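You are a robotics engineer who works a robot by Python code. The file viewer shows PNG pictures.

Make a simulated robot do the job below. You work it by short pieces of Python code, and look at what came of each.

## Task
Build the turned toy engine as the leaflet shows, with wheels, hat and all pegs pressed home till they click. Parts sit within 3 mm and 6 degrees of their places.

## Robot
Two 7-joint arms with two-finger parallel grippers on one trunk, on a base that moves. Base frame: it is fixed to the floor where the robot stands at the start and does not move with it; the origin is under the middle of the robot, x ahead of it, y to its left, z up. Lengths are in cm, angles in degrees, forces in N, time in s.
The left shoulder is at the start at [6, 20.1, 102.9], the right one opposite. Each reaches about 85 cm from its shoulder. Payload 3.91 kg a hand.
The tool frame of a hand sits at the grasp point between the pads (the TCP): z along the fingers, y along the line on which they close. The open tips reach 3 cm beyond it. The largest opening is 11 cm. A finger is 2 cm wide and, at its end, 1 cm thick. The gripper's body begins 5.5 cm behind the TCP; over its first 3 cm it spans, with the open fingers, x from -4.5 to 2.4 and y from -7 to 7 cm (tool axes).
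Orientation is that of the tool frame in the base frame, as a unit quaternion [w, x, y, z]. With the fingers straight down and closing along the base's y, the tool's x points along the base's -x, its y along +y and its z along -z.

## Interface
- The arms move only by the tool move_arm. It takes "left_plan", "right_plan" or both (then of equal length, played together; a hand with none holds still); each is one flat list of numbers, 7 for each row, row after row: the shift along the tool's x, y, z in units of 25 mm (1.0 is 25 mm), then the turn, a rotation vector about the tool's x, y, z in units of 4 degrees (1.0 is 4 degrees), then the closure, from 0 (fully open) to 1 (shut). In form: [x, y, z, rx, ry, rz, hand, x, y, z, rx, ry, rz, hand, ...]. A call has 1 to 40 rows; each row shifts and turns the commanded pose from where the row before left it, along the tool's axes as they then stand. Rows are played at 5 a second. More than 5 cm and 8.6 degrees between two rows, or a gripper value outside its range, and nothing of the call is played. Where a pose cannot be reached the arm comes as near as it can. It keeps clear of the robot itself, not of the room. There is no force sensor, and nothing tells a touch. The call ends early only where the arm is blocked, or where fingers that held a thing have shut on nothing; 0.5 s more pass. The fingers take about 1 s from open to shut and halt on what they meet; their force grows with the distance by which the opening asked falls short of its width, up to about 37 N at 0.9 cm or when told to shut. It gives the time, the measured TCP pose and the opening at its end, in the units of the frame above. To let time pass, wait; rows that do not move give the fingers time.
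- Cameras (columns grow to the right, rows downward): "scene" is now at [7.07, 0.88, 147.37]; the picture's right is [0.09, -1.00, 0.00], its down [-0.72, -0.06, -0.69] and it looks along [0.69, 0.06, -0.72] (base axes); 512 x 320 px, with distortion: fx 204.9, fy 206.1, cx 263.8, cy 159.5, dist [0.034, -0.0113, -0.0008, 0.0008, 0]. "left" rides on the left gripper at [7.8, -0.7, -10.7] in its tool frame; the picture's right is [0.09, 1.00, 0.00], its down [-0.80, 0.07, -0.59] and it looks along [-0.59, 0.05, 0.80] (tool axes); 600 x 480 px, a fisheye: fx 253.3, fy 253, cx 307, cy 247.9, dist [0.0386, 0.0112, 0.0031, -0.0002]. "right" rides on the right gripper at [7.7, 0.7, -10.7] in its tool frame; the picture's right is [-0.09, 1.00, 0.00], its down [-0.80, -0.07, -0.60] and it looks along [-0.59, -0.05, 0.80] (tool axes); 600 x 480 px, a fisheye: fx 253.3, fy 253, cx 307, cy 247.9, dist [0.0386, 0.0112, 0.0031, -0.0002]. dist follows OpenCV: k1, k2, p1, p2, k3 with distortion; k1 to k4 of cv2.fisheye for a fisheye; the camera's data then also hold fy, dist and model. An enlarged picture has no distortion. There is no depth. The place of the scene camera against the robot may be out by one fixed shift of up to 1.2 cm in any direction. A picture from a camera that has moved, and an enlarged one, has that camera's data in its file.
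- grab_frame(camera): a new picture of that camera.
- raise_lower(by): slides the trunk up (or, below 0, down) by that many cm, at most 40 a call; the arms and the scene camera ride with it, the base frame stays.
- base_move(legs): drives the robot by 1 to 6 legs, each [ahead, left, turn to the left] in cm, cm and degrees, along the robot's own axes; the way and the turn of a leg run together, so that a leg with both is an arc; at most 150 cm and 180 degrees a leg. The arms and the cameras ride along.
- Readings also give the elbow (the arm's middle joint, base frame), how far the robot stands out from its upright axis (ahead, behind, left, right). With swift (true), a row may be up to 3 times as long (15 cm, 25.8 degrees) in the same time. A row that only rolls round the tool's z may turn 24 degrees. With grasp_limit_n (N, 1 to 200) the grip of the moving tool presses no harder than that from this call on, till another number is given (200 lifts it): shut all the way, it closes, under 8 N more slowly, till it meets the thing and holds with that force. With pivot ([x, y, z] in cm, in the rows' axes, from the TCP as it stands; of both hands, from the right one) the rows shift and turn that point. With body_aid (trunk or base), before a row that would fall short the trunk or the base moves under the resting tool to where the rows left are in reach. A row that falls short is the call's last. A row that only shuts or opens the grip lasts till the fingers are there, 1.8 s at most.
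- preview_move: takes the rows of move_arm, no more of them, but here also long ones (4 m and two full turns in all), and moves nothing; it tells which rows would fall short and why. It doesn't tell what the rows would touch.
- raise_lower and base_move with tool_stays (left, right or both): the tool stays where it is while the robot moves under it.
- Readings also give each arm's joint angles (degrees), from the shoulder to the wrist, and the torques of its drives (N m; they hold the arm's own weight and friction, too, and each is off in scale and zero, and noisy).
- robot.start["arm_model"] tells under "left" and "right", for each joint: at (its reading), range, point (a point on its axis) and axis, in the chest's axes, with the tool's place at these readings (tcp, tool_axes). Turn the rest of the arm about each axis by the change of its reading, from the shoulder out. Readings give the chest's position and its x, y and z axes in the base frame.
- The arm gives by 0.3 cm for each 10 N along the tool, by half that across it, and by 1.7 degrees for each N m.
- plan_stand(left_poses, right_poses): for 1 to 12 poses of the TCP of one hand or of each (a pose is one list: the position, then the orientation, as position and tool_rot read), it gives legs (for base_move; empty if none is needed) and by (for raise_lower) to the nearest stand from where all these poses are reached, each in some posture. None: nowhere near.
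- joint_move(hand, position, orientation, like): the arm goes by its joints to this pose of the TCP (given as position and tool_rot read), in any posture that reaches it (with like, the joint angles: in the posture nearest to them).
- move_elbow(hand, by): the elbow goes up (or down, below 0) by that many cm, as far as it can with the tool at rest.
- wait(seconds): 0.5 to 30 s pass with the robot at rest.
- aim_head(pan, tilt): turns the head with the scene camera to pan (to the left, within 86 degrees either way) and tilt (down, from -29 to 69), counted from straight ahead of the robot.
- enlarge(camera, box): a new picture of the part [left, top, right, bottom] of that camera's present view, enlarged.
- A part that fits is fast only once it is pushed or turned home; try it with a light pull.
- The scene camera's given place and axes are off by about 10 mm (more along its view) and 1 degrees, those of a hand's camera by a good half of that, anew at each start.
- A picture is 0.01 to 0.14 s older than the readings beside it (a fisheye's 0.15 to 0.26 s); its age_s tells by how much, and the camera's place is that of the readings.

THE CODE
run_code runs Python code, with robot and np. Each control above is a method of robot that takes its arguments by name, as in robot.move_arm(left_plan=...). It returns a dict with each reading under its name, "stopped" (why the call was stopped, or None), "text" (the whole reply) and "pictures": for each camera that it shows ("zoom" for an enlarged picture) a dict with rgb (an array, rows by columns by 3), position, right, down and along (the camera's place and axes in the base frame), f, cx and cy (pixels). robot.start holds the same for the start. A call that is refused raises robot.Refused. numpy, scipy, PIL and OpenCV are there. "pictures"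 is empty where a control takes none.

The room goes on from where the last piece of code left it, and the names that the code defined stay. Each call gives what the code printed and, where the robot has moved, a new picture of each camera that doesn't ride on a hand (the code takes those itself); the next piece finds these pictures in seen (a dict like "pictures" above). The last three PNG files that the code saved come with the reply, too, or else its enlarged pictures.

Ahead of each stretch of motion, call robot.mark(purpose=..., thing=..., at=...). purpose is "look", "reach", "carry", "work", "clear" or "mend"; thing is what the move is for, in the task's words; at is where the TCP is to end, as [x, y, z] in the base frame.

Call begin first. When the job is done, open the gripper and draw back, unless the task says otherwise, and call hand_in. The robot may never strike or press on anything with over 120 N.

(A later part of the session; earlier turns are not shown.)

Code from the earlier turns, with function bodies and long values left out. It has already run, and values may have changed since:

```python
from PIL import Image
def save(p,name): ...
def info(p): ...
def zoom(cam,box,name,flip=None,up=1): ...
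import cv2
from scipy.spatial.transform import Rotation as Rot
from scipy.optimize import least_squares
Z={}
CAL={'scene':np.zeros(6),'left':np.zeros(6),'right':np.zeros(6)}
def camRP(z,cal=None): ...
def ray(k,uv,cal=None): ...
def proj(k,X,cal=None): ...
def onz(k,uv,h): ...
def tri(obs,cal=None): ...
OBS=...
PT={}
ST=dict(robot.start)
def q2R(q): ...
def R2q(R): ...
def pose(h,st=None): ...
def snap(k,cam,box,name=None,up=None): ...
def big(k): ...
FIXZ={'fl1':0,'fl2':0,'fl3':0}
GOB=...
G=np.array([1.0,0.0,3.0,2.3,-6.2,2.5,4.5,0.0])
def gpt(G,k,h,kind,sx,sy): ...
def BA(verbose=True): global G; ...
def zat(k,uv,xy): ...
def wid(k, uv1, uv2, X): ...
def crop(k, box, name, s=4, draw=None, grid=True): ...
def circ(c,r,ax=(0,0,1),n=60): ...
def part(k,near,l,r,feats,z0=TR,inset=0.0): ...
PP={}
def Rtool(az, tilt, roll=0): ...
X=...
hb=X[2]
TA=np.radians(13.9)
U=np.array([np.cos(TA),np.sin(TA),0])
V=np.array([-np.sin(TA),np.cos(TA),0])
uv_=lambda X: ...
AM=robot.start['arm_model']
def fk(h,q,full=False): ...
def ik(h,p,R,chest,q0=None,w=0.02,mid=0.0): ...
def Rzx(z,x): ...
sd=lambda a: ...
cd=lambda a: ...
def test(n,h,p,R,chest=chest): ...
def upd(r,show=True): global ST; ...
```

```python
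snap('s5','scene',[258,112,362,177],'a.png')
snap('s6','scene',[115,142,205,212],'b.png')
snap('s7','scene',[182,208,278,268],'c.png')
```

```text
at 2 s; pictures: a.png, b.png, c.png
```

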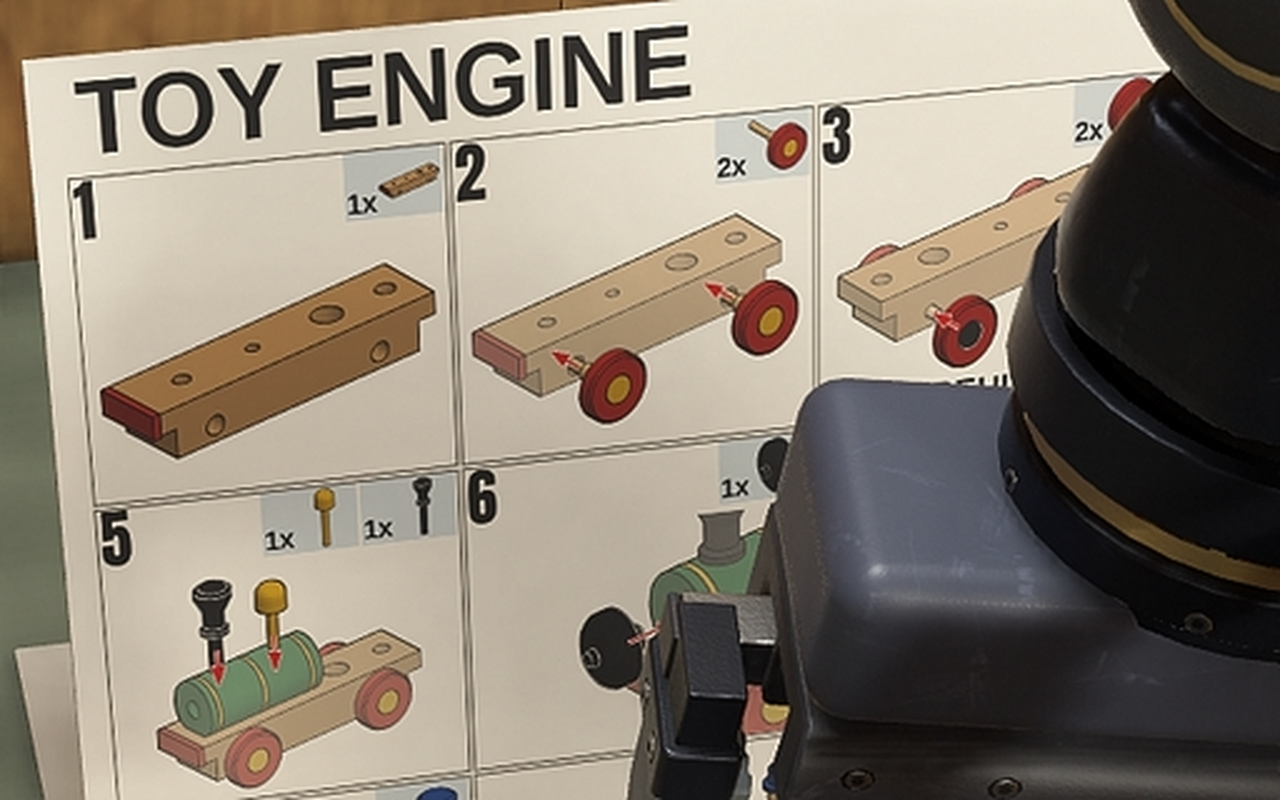

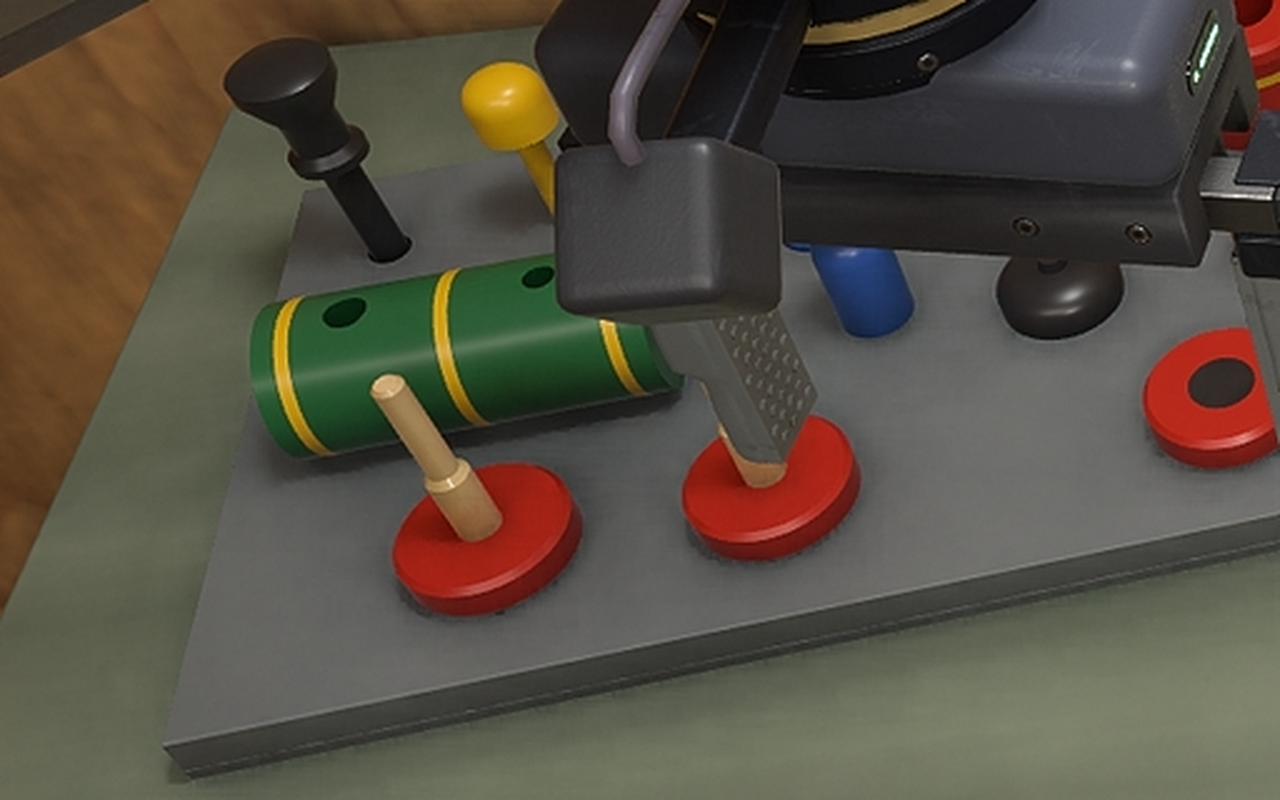

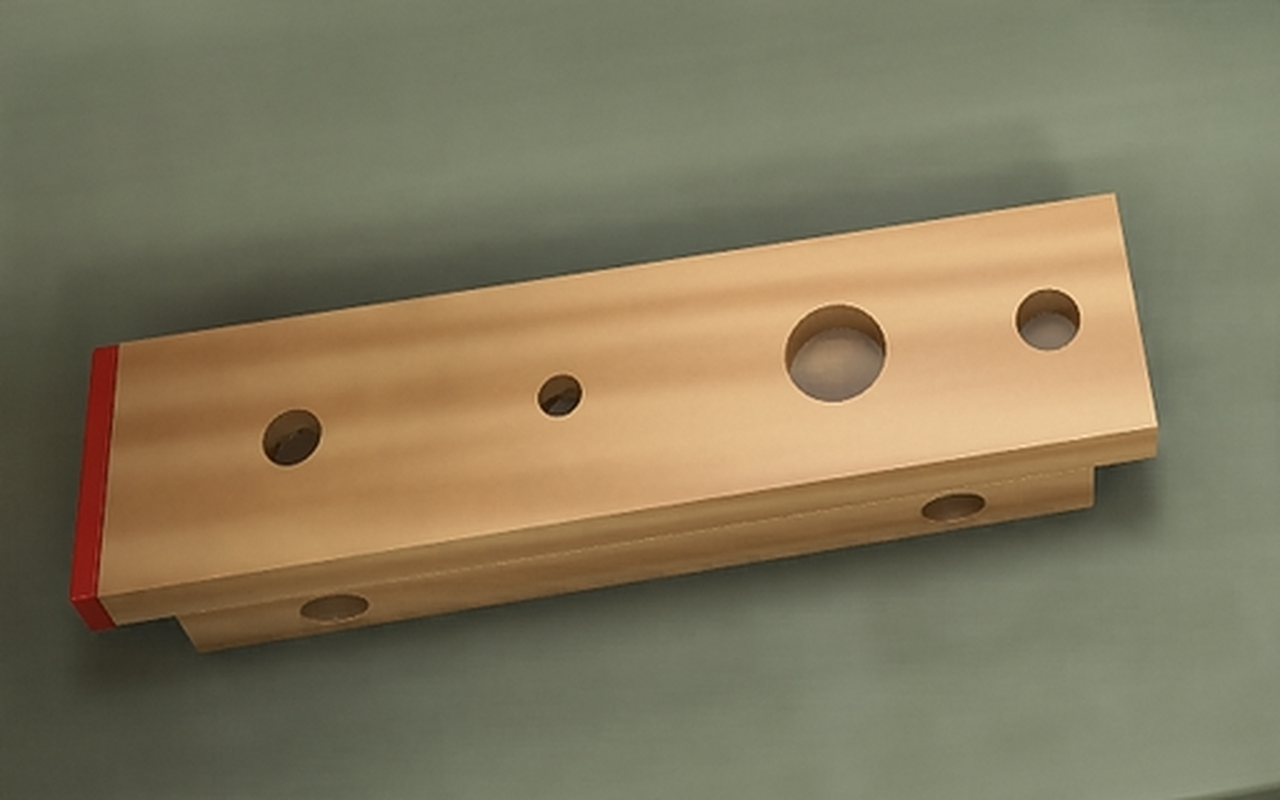

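```python
def full(cam,name,up=1.5):
    p=robot.grab_frame(camera=cam)['pictures'][cam]; im=Image.fromarray(p['rgb']); im.resize((int(im.width*up),int(im.height*up)),Image.LANCZOS).save(name) if name else None; return p
def fpix(cam,X,p=None):
    p=p or full(cam,None); z=dict(p); z['cam']=cam; R,P=camRP(z); c=(np.atleast_2d(X)-P)@R
    if cam=='scene':
        x=c[:,:2]/c[:,2:]; r2=(x**2).sum(1,keepdims=True); x=x*(1+0.034*r2-0.0113*r2**2)
        return x*[204.9,206.1]+[263.8,159.5]
    r=np.linalg.norm(c[:,:2],axis=1); th=np.arctan2(r,c[:,2]); k=p['dist']; td=th*(1+k[0]*th**2+k[1]*th**4+k[2]*th**6+k[3]*th**8)
    return c[:,:2]/r[:,None]*td[:,None]*[253.3,253]+[307,247.9]
def look(k,cam,X,rad,name=None,up=None):
    # enlarged picture around point X with radius rad (cm)
    p=full(cam,None); z=dict(p); z['cam']=cam; R,P=camRP(z)
    px=fpix(cam,circ(X,rad,np.array(X)-P,16),p); W,H=p['rgb'].shape[1],p['rgb'].shape[0]
    b=[max(0,px[:,0].min()),max(0,px[:,1].min()),min(W,px[:,0].max()),min(H,px[:,1].max())]
    z=snap(k,cam,b,name,up); return z
full('left','a.png')
look('l4','left',[54,-8,87],13,'b.png')
look('l5','left',[72,21,88],9,'c.png')
```

```text
at 2 s; pictures: a.png, b.png, c.png
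```

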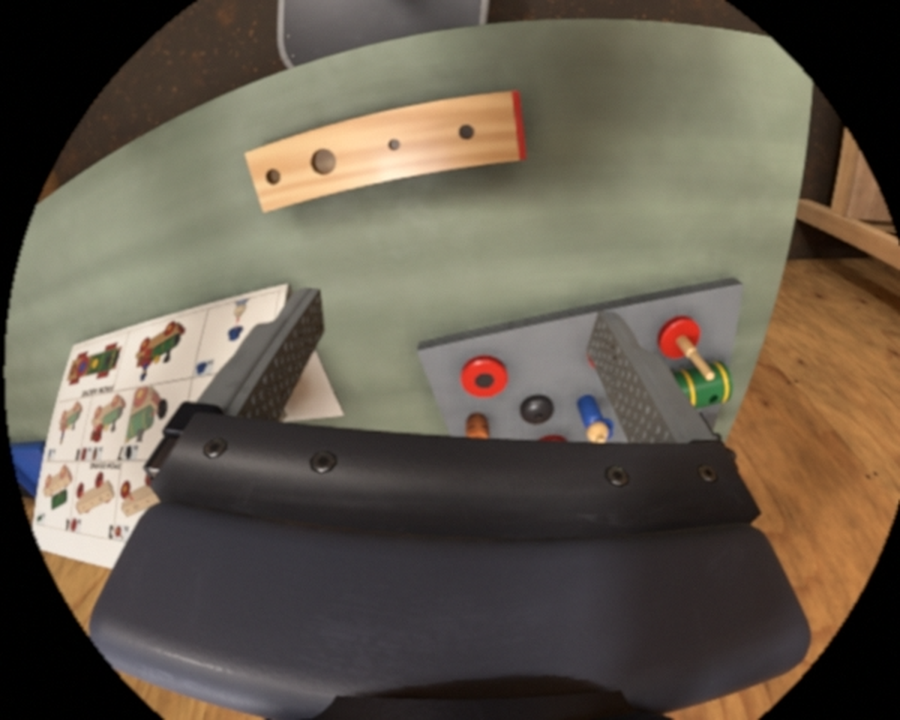

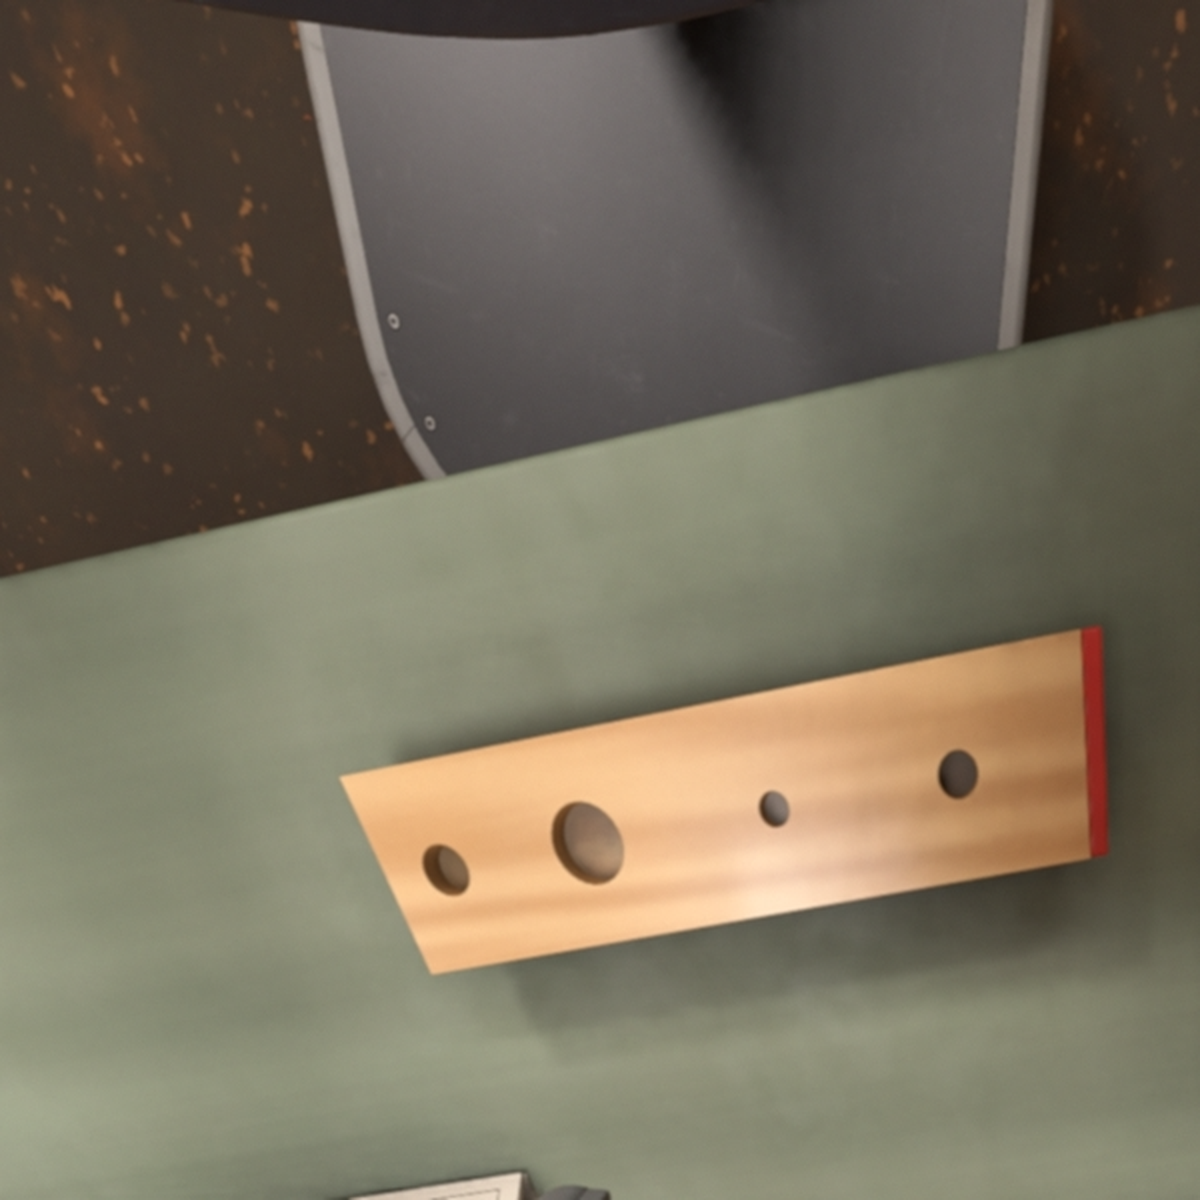

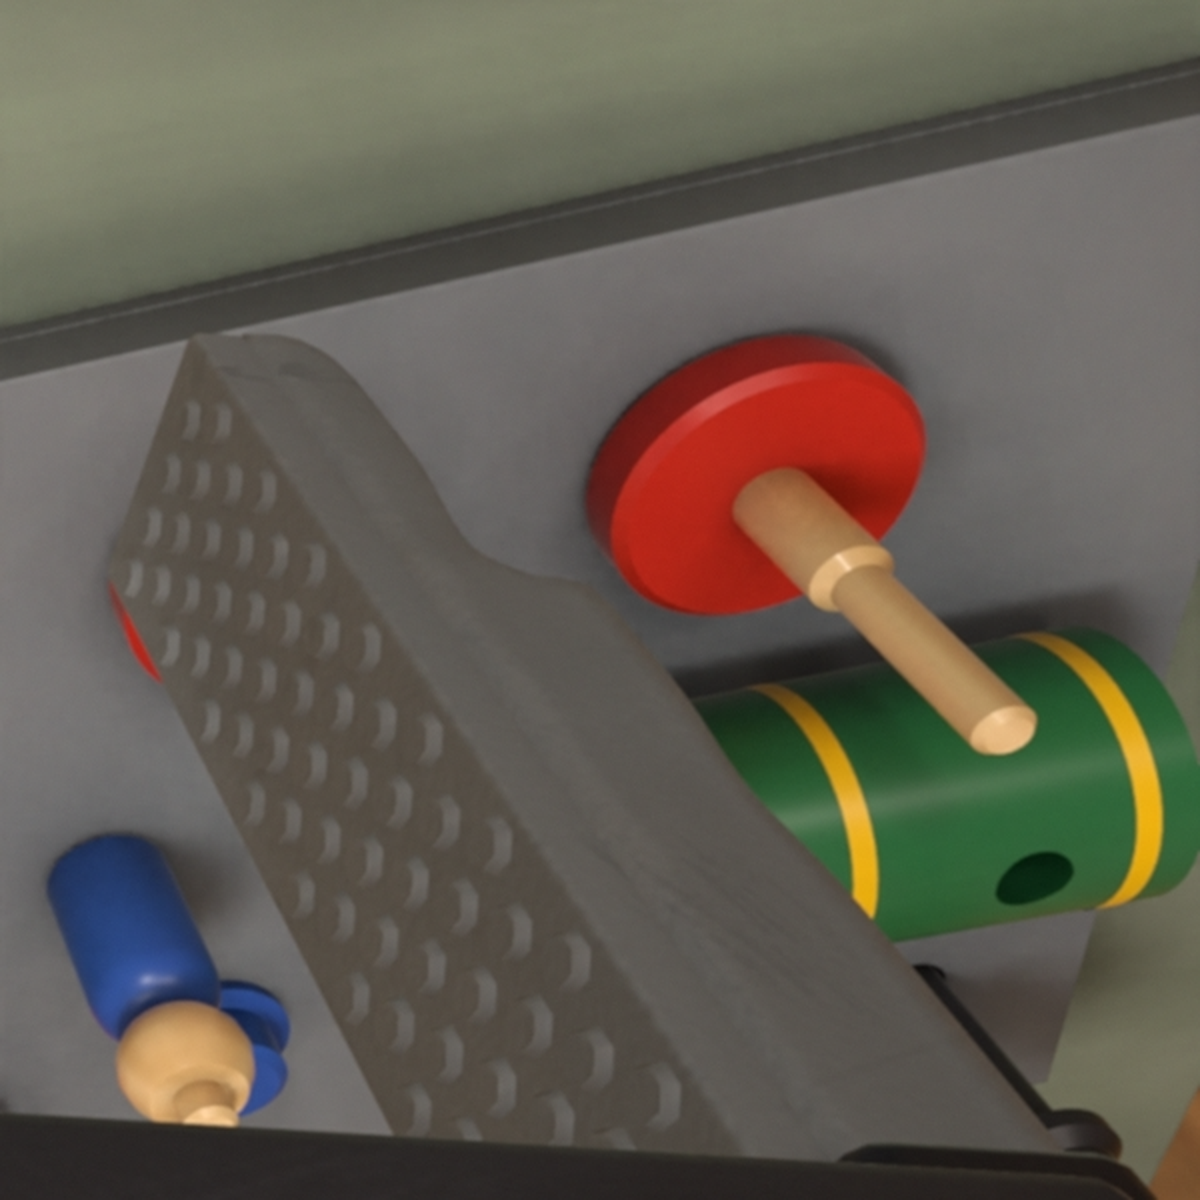

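```python
look('l6','left',[78,4,86],10,'a.png')
look('r3','right',[54,-8,87],13,'b.png')
look('l7','left',[63,31,85],5,'c.png')
for k in ('s5','s6','s7','l4','l5','l6'): print({a:b for a,b in info(Z[k]).items() if a!='st'})
```

```text
{'position': array([ 26.57, -20.23, 147.36]), 'right': array([ 0.083, -0.997, -0.   ]), 'down': array([-0.718, -0.059, -0.693]), 'along': array([ 0.691,  0.057, -0.721]), 'f': 1016.2, 'cx': 28.7, 'cy': 233.5, 'age_s': 0.036, 'cam': 'scene', 'up': 2.5}
{'position': array([ 26.57, -20.23, 147.36]), 'right': array([ 0.083, -0.997, -0.   ]), 'down': array([-0.718, -0.059, -0.693]), 'along': array([ 0.691,  0.057, -0.721]), 'f': 946.0, 'cx': 730.5, 'cy': 79.9, 'age_s': 0.036, 'cam': 'scene', 'up': 2.5}
{'position': array([ 26.57, -20.23, 147.36]), 'right': array([ 0.083, -0.997, -0.   ]), 'down': array([-0.718, -0.059, -0.693]), 'along': array([ 0.691,  0.057, -0.721]), 'f': 1098.0, 'cx': 436.1, 'cy': -255.5, 'age_s': 0.036, 'cam': 'scene', 'up': 2.5}
{'position': array([ 51.62,  -1.31, 120.24]), 'right': array([-0.083,  0.997,  0.   ]), 'down': array([0.803, 0.067, 0.592]), 'along': array([ 0.59 ,  0.049, -0.806]), 'f': 428.0, 'cx': 471.3, 'cy': 693.9, 'age_s': 0.252, 'cam': 'left', 'up': 2}
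{'position': array([ 51.62,  -1.31, 120.24]), 'right': array([-0.083,  0.997,  0.   ]), 'down': array([0.803, 0.067, 0.592]), 'along': array([ 0.59 ,  0.049, -0.806]), 'f': 1091.9, 'cx': -320.5, 'cy': 349.7, 'age_s': 0.252, 'cam': 'left', 'up': 2}
{'position': array([ 51.62,  -1.31, 120.24]), 'right': array([-0.083,  0.997,  0.   ]), 'down': array([0.803, 0.067, 0.592]), 'along': array([ 0.59 ,  0.049, -0.806]), 'f': 1276.4, 'cx': 203.3, 'cy': 268.1, 'age_s': 0.252, 'cam': 'left', 'up': 2}
at 2 s; pictures: a.png, b.png, c.png
```

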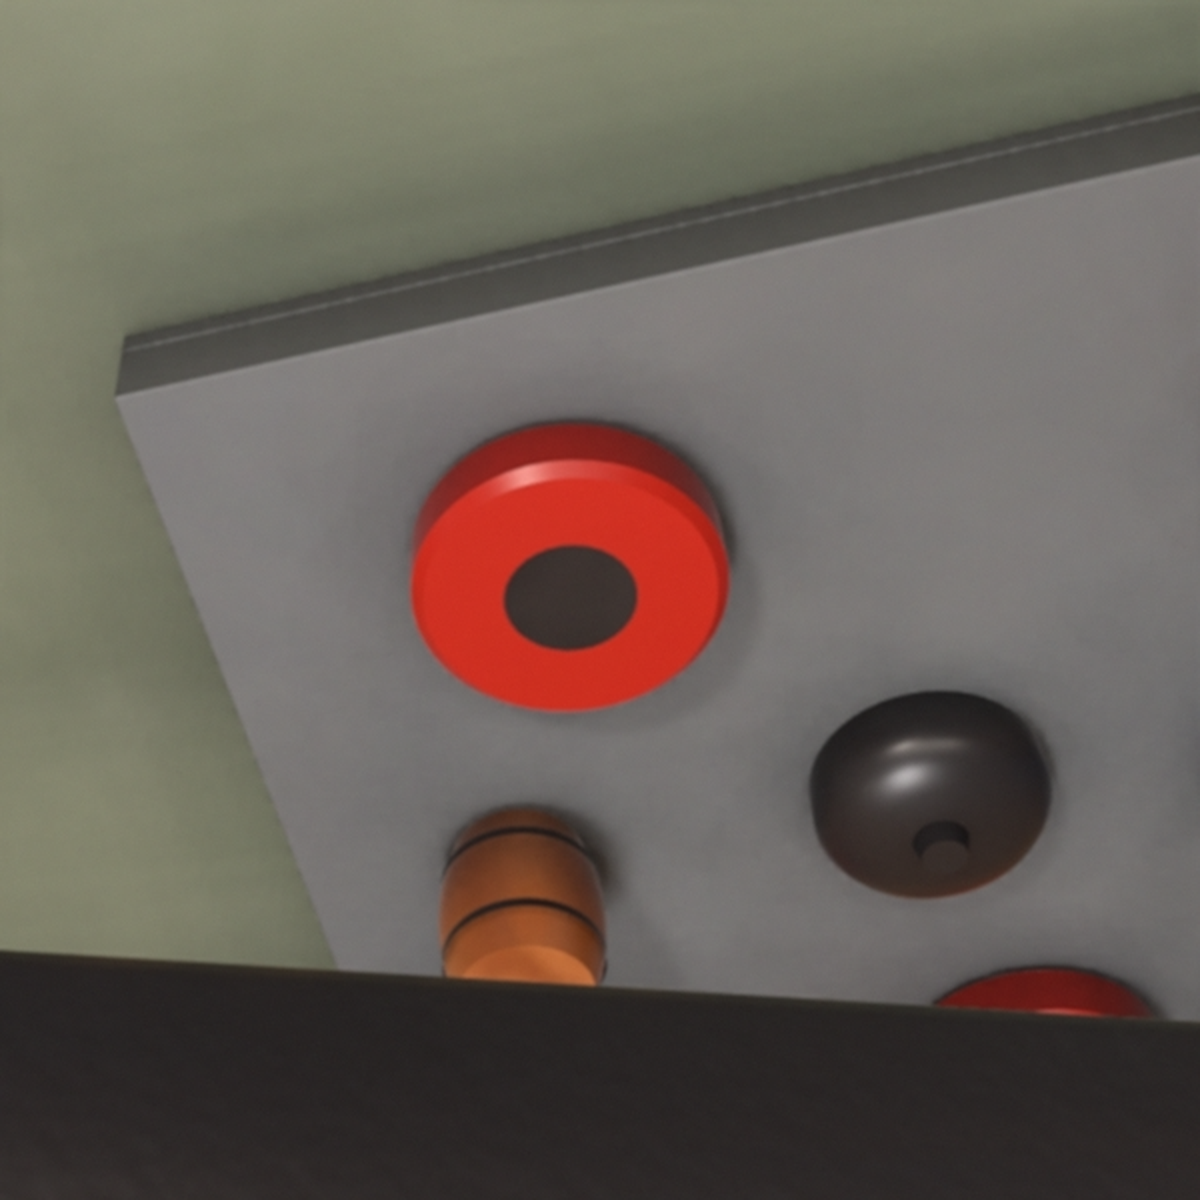

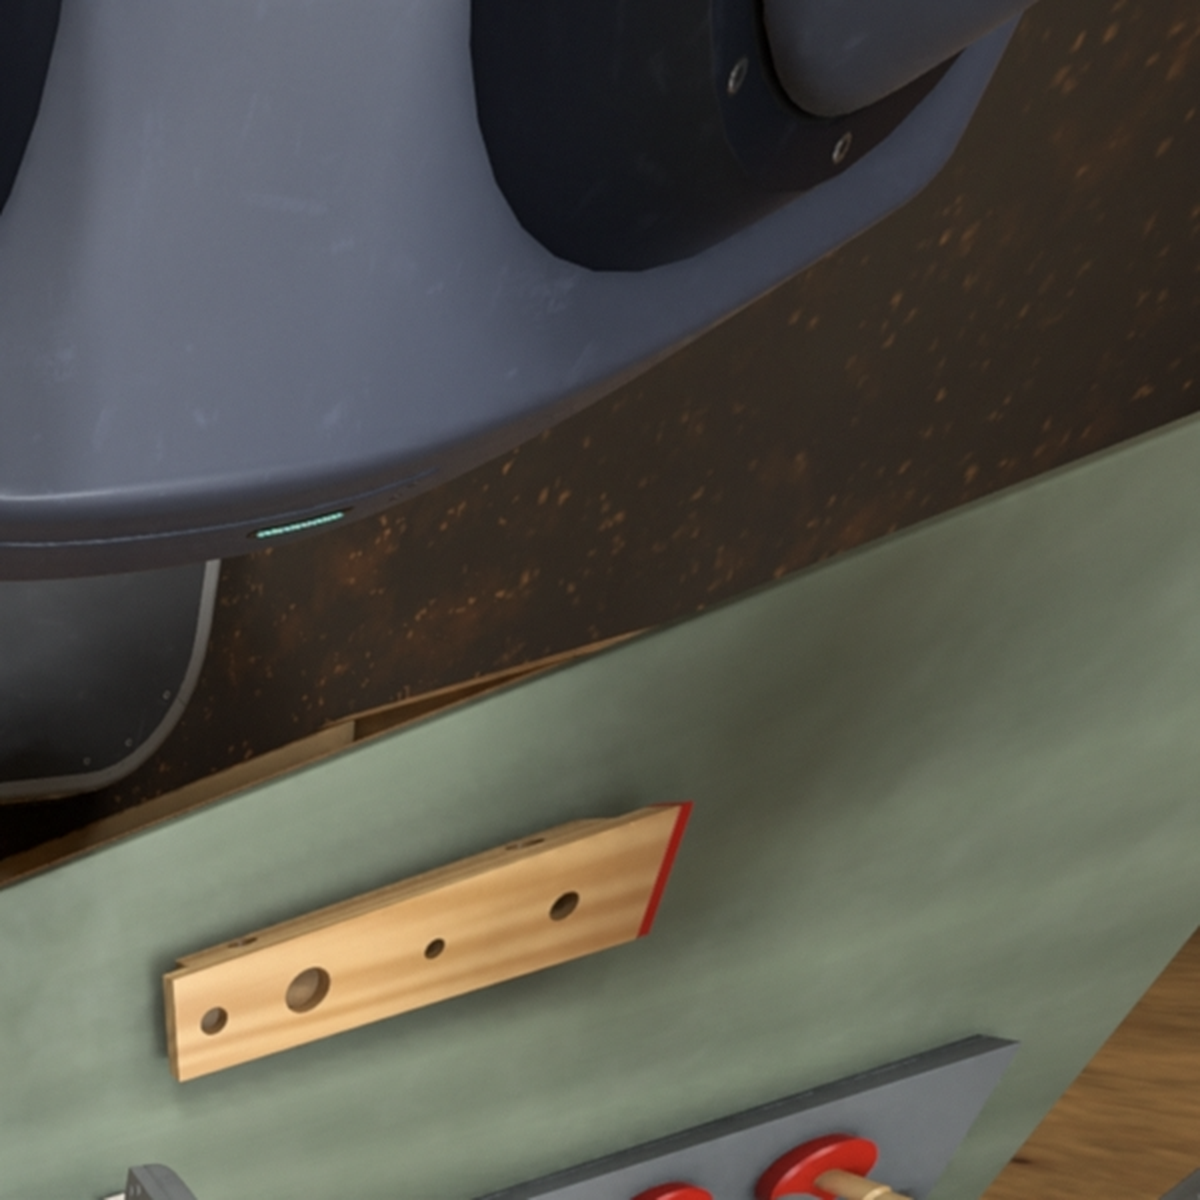

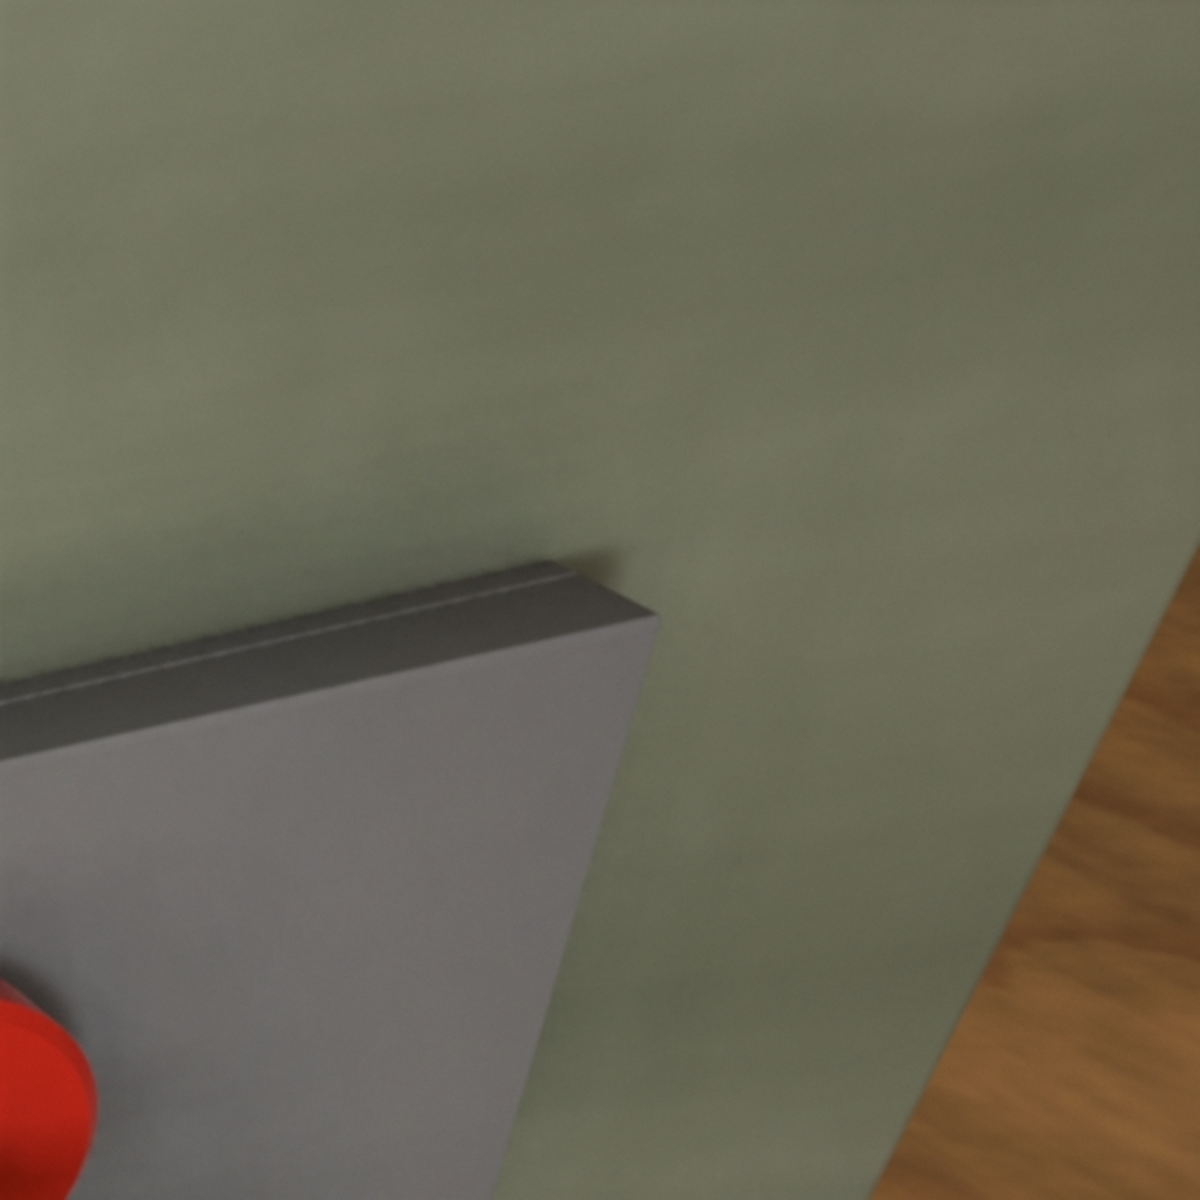

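```python
def addobs(k,d):
    for n,uv in d.items(): OBS.setdefault(n,{})[k]=uv
addobs('s7',{'h_chim':(292,437),'h_dome':(560,395.5),'h_cab':(835.5,353),'h_bar':(1048,319.5),'ax_f':(334.5,608),'ax_r':(953.5,507),'c_rn':(1158.5,424),'c_rf':(1115,192),'c_fn':(98,596),'c_ff':(119,343),'b_fn':(199,653),'b_rn':(1094,506),'m_rn':(1157,456)})
addobs('l4',{'h_chim':(958,774),'h_dome':(774.5,809),'h_cab':(588.5,842.5),'h_bar':(446,869.5),'c_rn':(339,776),'c_rf':(431,975),'c_fn':(1080,629),'c_ff':(1090,858)})
addobs('r3',{'h_chim':(564,906),'h_dome':(434.5,948.5),'h_cab':(308,989.5),'h_bar':(214,1020.5),'c_rf':(181,1081),'tray_tl':(1019,1042),'tray_bl':(978,1034)})
addobs('l7',{'tray_tl':(659,615),'tray_bl':(552,560)})
addobs('s6',{'tray_tl':(163,747),'tray_bl':(190,779),'ax1tip':(387,385),'b_h1':(345,312.5),'b_h2':(538.5,277),'wBhub':(1221,383)})
addobs('l5',{'ax1tip':(1005.5,732),'b_h1':(1035,878)})
addobs('l6',{'wBhub':(571,597.5),'tray_tr':(115,397),'tray_br':(126,336),'knob':(944.5,857)})
addobs('s2',{'wBhub':(817.3,557.5),'tray_tr':(1078,665),'tray_br':(1075,712),'knob':(586.5,428)})
addobs('s1',{'ax1tip':(498,427),'b_h2':(569.5,351)})
GOB+=[('s6','left','si',1,-1,(1026,227)),('s6','left','so',1,-1,(1139,233.5)),('s6','left','tip',1,1,(783,462)),('s6','left','tip',-1,1,(818,394))]
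SAMEZ=[['h_chim','h_dome','h_cab','h_bar','c_rn','c_rf','c_fn','c_ff'],['b_fn','b_rn','tray_bl','tray_br'],['ax_f','ax_r'],['tray_tl','tray_tr']]
NZ={}   # per stop noise
B0=np.zeros(3)
def rv(v): return cv2.Rodrigues(np.radians(np.asarray(v,float)))[0]
def stopkey(z,c=None): return (c or z['cam'],z['st']['clock'])
def fixw(R,P,st,c,nz,b0,piv=None):
    if st is None: return R,P
    n=nz.get((c,st['clock']))
    if n is not None:
        piv=P if c=='scene' else np.array(st[c+'_position']); D=rv(n[3:]); R=D@R; P=piv+D@(P-piv)+n[:3]
    if st['clock']<0.5:
        D=rv([0,0,b0[2]]); R=D@R; P=D@P+[b0[0],b0[1],0]
    return R,P
def camRP(z,cal=None,nz=None,b0=None):
    cal=(cal or CAL)[z['cam']]
    if '_R' not in z:
        R=np.array([z['right'],z['down'],z['along']],float).T; U_,_,Vt=np.linalg.svd(R); z['_R']=U_@Vt
    R=z['_R']; P=np.array(z['position'],float)+R@cal[:3]
    return fixw(R@rv(cal[3:]),P,z.get('st'),z['cam'],NZ if nz is None else nz,B0 if b0 is None else b0)
SP,SR=0.04,0.06
def BA(verbose=True,thr=3.5):
    global G,B0
    names=[n for n in OBS if len(OBS[n])>1]
    for n in names:
        if n not in PT: PT[n]=tri(OBS[n])[0]
    keys=sorted({stopkey(Z[k]) for n in names for k in OBS[n]}|{stopkey(Z[g[0]],g[1]) for g in GOB}|{stopkey(Z[g[0]]) for g in GOB})
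    ng=len(G); o1=18+ng; o2=o1+3; o3=o2+6*len(keys)
    x0=np.concatenate([CAL['scene'],CAL['left'],CAL['right'],G,B0]+[NZ.get(k,np.zeros(6)) for k in keys]+[PT[n] for n in names])
    L=[(i,k,uv) for i,n in enumerate(names) for k,uv in OBS[n].items()]
    allk=[l[1] for l in L]+[g[0] for g in GOB]
    rep={}
    for k in allk: rep.setdefault(stopkey(Z[k]),k)
    rk=list(rep); ci=np.array([rk.index(stopkey(Z[k])) for k in allk]); K=np.array([[Z[k][a] for a in('f','cx','cy','up')] for k in allk])
    UV=np.array([l[2] for l in L]+[g[5] for g in GOB],float); W=np.array([1.5]*len(L)+[2.5]*len(GOB))[:,None]; pi=np.array([l[0] for l in L])
    ix={n:i for i,n in enumerate(names)}
    def res(x,raw=False):
        cal={'scene':x[:6],'left':x[6:12],'right':x[12:18]}; g=x[18:o1]; b0=x[o1:o2]; N=x[o2:o3].reshape(-1,6); nz=dict(zip(keys,N)); P=x[o3:].reshape(-1,3)
        RP=[camRP(Z[rep[k]],cal,nz,b0) for k in rk]; Rs=np.array([a[0] for a in RP]); Ps=np.array([a[1] for a in RP])
        GP=[]; tp={}
        for k,h,kind,sx,sy,uv in GOB:
            st=Z[k]['st']; kk=(h,st['clock'])
            if kk not in tp:
                if '_'+h not in st: st['_'+h]=pose(h,st)
                p,R=st['_'+h]; tp[kk]=fixw(R,p,st,h,nz,b0)
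            R,p=tp[kk]; o=st[h+'_opening']; o=11.0 if o>10.9 else o
            t=[g[7]+sx*g[0],sy*(o/2+g[1]),g[2]] if kind=='tip' else [g[3],sy*(g[5] if kind=='si' else g[6]),g[4]]
            GP.append(p+R@t)
        X=np.vstack([P[pi],GP]); c=np.einsum('ni,nij->nj',X-Ps[ci],Rs[ci])
        e=(K[:,:1]*c[:,:2]/c[:,2:]+K[:,1:3]+0.5)*K[:,3:]-UV
        if raw: return e
        r=[(e/W).ravel(),[(P[ix[n],2]-FIXZ[n])/0.1 for n in FIXZ]]
        for s in SAMEZ:
            zz=P[[ix[n] for n in s],2]; r.append((zz-zz.mean())/0.02)
        r+=[x[:18]/([1.5]*3+[1]*3+[0.6]*12),[(g[0]-1)/0.2,g[1]/0.1,(g[2]-3)/0.05,g[7]/0.03],b0/0.3,(N/([SP]*3+[SR]*3)).ravel()]
        return np.concatenate(r)
    s=least_squares(res,x0,loss='soft_l1',f_scale=2.0,max_nfev=25,x_scale='jac'); x=s.x
    CAL['scene'],CAL['left'],CAL['right']=x[:6].copy(),x[6:12].copy(),x[12:18].copy(); G=x[18:o1].copy(); B0=x[o1:o2].copy()
    NZ.update(zip(keys,x[o2:o3].reshape(-1,6).copy()))
    for n,X in zip(names,x[o3:].reshape(-1,3)): PT[n]=X.copy()
    sd_=np.sqrt(np.diag(np.linalg.pinv(s.jac.T@s.jac)))
    print('cost',round(s.cost,1),'n',len(s.fun),'params',len(x))
    for i,c in enumerate(CAL): print(c,CAL[c],'sd',sd_[6*i:6*i+6])
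    print('G',G,'B0',B0)
    for l,e in zip([(names[l[0]],l[1]) for l in L]+[g[:5] for g in GOB],res(x,True)):
        if np.linalg.norm(e)>thr: print('  big',l,e)
    if verbose:
        for k in keys: print(k,NZ[k])
        for n in names:
            if verbose is True or n in verbose: print(n,PT[n],sd_[o3+3*ix[n]:o3+3*ix[n]+3])
import time; t0=time.time(); BA(); print(time.time()-t0)
```

```text
cost 36.6 n 350 params 161
scene [-0.071 -1.077  1.673  0.537  0.295  0.25 ] sd [0.065 0.118 0.106 0.133 0.074 0.067]
left [-0.228  0.145  0.622  0.039  0.468  0.064] sd [0.012 0.052 0.073 0.133 0.058 0.051]
right [-0.197  0.383 -0.206 -0.05   0.188 -0.179] sd [0.013 0.053 0.074 0.128 0.056 0.052]
G [ 0.959  0.076  2.996  2.277 -6.363  2.534  4.617  0.002] B0 [ 0.155 -0.022 -0.025]
  big ('s6', 'left', 'tip', 1, 1) [-4.128  2.673]
  big ('s6', 'left', 'tip', -1, 1) [-5.183  2.094]
('left', 0.0) [-0.003  0.008 -0.05  -0.048 -0.033 -0.038]
('left', 2.3) [-0.003 -0.013  0.054  0.102  0.053  0.022]
('right', 0.0) [ 0.008  0.018  0.017  0.029 -0.016 -0.016]
('right', 2.3) [-0.003 -0.013 -0.017 -0.051  0.004  0.028]
('scene', 0.0) [-0.002 -0.028  0.028  0.036  0.049  0.016]
('scene', 2.3) [ 0.003  0.028 -0.028 -0.036 -0.052 -0.018]
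h_chim [52.359 -0.747 87.626] [0.073 0.047 0.085]
h_dome [53.732 -6.375 87.622] [0.074 0.045 0.085]
h_cab [ 55.148 -12.3    87.619] [0.075 0.044 0.086]
h_bar [ 56.292 -16.968  87.619] [0.077 0.045 0.086]
ax_f [49.741 -1.885 85.095] [0.077 0.048 0.09 ]
ax_r [ 52.944 -15.099  85.099] [0.081 0.048 0.09 ]
c_rn [ 54.073 -19.566  87.612] [0.077 0.047 0.086]
c_rf [ 59.508 -18.236  87.614] [0.08  0.047 0.087]
c_fn [48.741  2.396 87.613] [0.073 0.049 0.086]
b_fn [48.997  1.16  83.908] [0.077 0.051 0.09 ]
b_rn [ 53.683 -18.171  83.902] [0.083 0.052 0.091]
m_rn [ 54.023 -19.558  86.1  ] [0.082 0.051 0.096]
tray_tl [62.116 31.827 85.706] [0.091 0.088 0.099]
tray_bl [62.102 31.857 83.902] [0.094 0.087 0.091]
tab_t [34.656 33.332 83.946] [0.096 0.107 0.197]
tab_b [34.55  33.236 80.768] [0.099 0.107 0.207]
sh1 [44.54  25.6   46.131] [0.175 0.167 0.375]
sh2 [ 53.534 -11.212  45.871] [0.3   0.089 0.698]
sh3 [41.977 27.002 10.378] [0.247 0.224 0.709]
sh4 [50.72  -9.693 10.894] [0.343 0.114 1.058]
leg [37.107 33.883 -0.152] [0.236 0.173 0.571]
fl1 [38.993 50.593  0.004] [0.237 0.132 0.099]
fl2 [26.546 59.699 -0.005] [0.24  0.138 0.099]
fl3 [26.582 46.742 -0.014] [0.237 0.128 0.099]
c_ff [54.167  3.715 87.618] [0.077 0.057 0.087]
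ax1tip [69.735 25.21  93.795] [0.096 0.097 0.115]
b_h1 [75.166 31.008 90.369] [0.247 0.318 0.306]
b_h2 [77.064 25.48  90.47 ] [0.167 0.119 0.172]
wBhub [76.946  3.602 87.23 ] [0.147 0.061 0.173]
tray_tr [74.679 -3.908 85.71 ] [0.111 0.054 0.102]
tray_br [74.652 -3.899 83.906] [0.113 0.055 0.092]
knob [81.807 10.718 87.544] [0.208 0.091 0.208]
1.0322515964508057
at 2 s; pictures: none, as the robot has not moved
```

```python
from scipy.spatial.transform import Slerp
TZ=83.90; TR=85.71
CMD={h:list(pose(h)) for h in('left','right')}; OPN={'left':11.0,'right':11.0}
def W(p=None,R=None,o=None,v=4.0,w=7.5,n=0): return dict(p=p,R=R,o=o,v=v,w=w,n=n)
def timeline(h,wps):
    p,R=CMD[h]; o=OPN[h]; T=[0]; Ps=[p]; Rs=[R]; Os=[o]
    for w in wps:
        p2=p if w['p'] is None else np.array(w['p'],float); R2=R if w['R'] is None else w['R']; o2=o if w['o'] is None else w['o']
        d=max(np.linalg.norm(p2-p)/w['v'],np.degrees(Rot.from_matrix(R.T@R2).magnitude())/w['w'],w['n'],0.05)
        T.append(T[-1]+d); Ps.append(p2); Rs.append(R2); Os.append(o2); p,R,o=p2,R2,o2
    return np.array(T),np.array(Ps),Rot.from_matrix(Rs),np.array(Os)
def sample(tl,N,win):
    T,Ps,Rs,Os=tl; T=T*(N-win)/T[-1]; sl=Slerp(T,Rs); out=[]
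    for i in range(1,N+1):
        ts=np.clip(np.linspace(i-win,i,21),0,T[-1])
        out.append((np.array([np.interp(ts,T,Ps[:,j]).mean() for j in range(3)]),sl(ts).mean().as_matrix(),float(np.interp(min(i,T[-1]),T,Os))))
    return out
def rows(h,seq):
    p,R=CMD[h]; out=[]
    for p2,R2,o in seq:
        out+=list(R.T@(p2-p)/2.5)+list(np.degrees(Rot.from_matrix(R.T@R2).as_rotvec())/4)+[float(np.clip(1-o/11,0,1))]; p,R=p2,R2
    return [float(a) for a in out]
LOG=[]
def plan(left=None,right=None,win=2.0):
    tls={h:timeline(h,w) for h,w in(('left',left),('right',right)) if w}
    N=int(np.ceil(max(t[0][-1] for t in tls.values())+win-1e-6))
    return {h:sample(t,N,win) for h,t in tls.items()},N
def report(hs):
    for h in hs:
        p,R=pose(h); e=p-CMD[h][0]; er=np.degrees(Rot.from_matrix(R@CMD[h][1].T).as_rotvec())
        print(h,'t',ST['clock'],'at',p,'err',np.round(e,2),'rot',np.round(er,2),'open',ST[h+'_opening'],'\n   q',ST[h+'_joint angles'],'tau',ST[h+'_joint torques'])
def go(left=None,right=None,win=2.0,dry=False,check=True,**kw):
    seqs,N=plan(left,right,win); assert N<=40,N
    args={h+'_plan':rows(h,s) for h,s in seqs.items()}
    if dry:
        r=robot.preview_move(**args); print('rows',N,r['text']); return seqs
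    r=upd(robot.move_arm(**args,**kw),False)
    for h,s in seqs.items(): CMD[h]=[s[-1][0],s[-1][1]]; OPN[h]=s[-1][2]
    LOG.append(({h:(CMD[h][0].copy(),CMD[h][1].copy()) for h in CMD},{k:v for k,v in ST.items() if k not in('pictures','arm_model')}))
    print('rows',N,'chest',ST['chest position']); report(seqs)
    if r['stopped']:
        print(r['text']); raise RuntimeError('stopped: '+str(r['stopped']))
    return r
UP=np.array([0,0,1.])
a2=onz('s2',(295.5,453),PT['ax1tip'][2]); print(a2,onz('s1',(813,379),PT['ax1tip'][2]))
wp=[W([a2[0],a2[1],99.5],Rtool(0,0),5.0)]
go(left=wp,dry=True)
robot.mark(purpose='reach',thing='wheel with axle',at=[float(a2[0]),float(a2[1]),TR+4.8])
r=go(left=wp); print(r['text'])
look('l8','left',[71,21,89],8,'a.png')
look('l9','left',[83,11,88],10,'b.png')
look('l10','left',[54,-8,87],13,'c.png')
```

```text
[72.524 17.171 93.795] [72.415 17.19  93.795]
rows 9 every row is in reach
rows 9 chest [19.65, -21.1, 103.08]
left t 5.3 at [72.48 17.35 99.68] err [-0.04  0.18  0.18] rot [-0.11 -0.23 -0.34] open 5.01 
   q [10.1, 31.2, -5.9, 70.5, -16.9, 73.6, -10.9] tau [-4.94, -13.57, 0.96, -6.16, -0.02, 0.05, -0.06]
clock: 5.3
left_position: [72.48, 17.35, 99.68]
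left_tool_rot: [0.002, 0.003, 1.0, -0.001]
left_opening: 5.01
left_joint angles: [10.1, 31.2, -5.9, 70.5, -16.9, 73.6, -10.9]
left_joint torques: [-4.94, -13.57, 0.96, -6.16, -0.02, 0.05, -0.06]
left_elbow: [42.52, 12.09, 129.06]
right_position: [54.88, -34.0, 112.73]
right_tool_rot: [-0.001, 0.003, 1.0, 0.0]
right_opening: 10.98
right_joint angles: [-20.3, 6.5, 11.3, 97.7, -18.3, 86.9, 34.4]
right_joint torques: [-2.34, -5.81, 2.0, -5.41, 0.01, 0.01, 0.04]
right_elbow: [28.84, -51.53, 135.1]
left joints allow a turn about the tool's z of: [170.0, -220.0]
trunk travel left (down, up): [-47.3, 11.7]
robot x, y, heading: [19.61, -20.94, -0.2]
stands out: [57.4, 28.7, 44.2, 37.8]
chest position: [19.65, -21.1, 103.08]
chest axes: [[1.0, -0.0043, -0.0017], [0.0043, 1.0, -0.0004], [0.0017, 0.0004, 1.0]]
head pan, tilt: [5.0, 46.0]
at 5 s; pictures: scene, a.png, b.png, c.png
```

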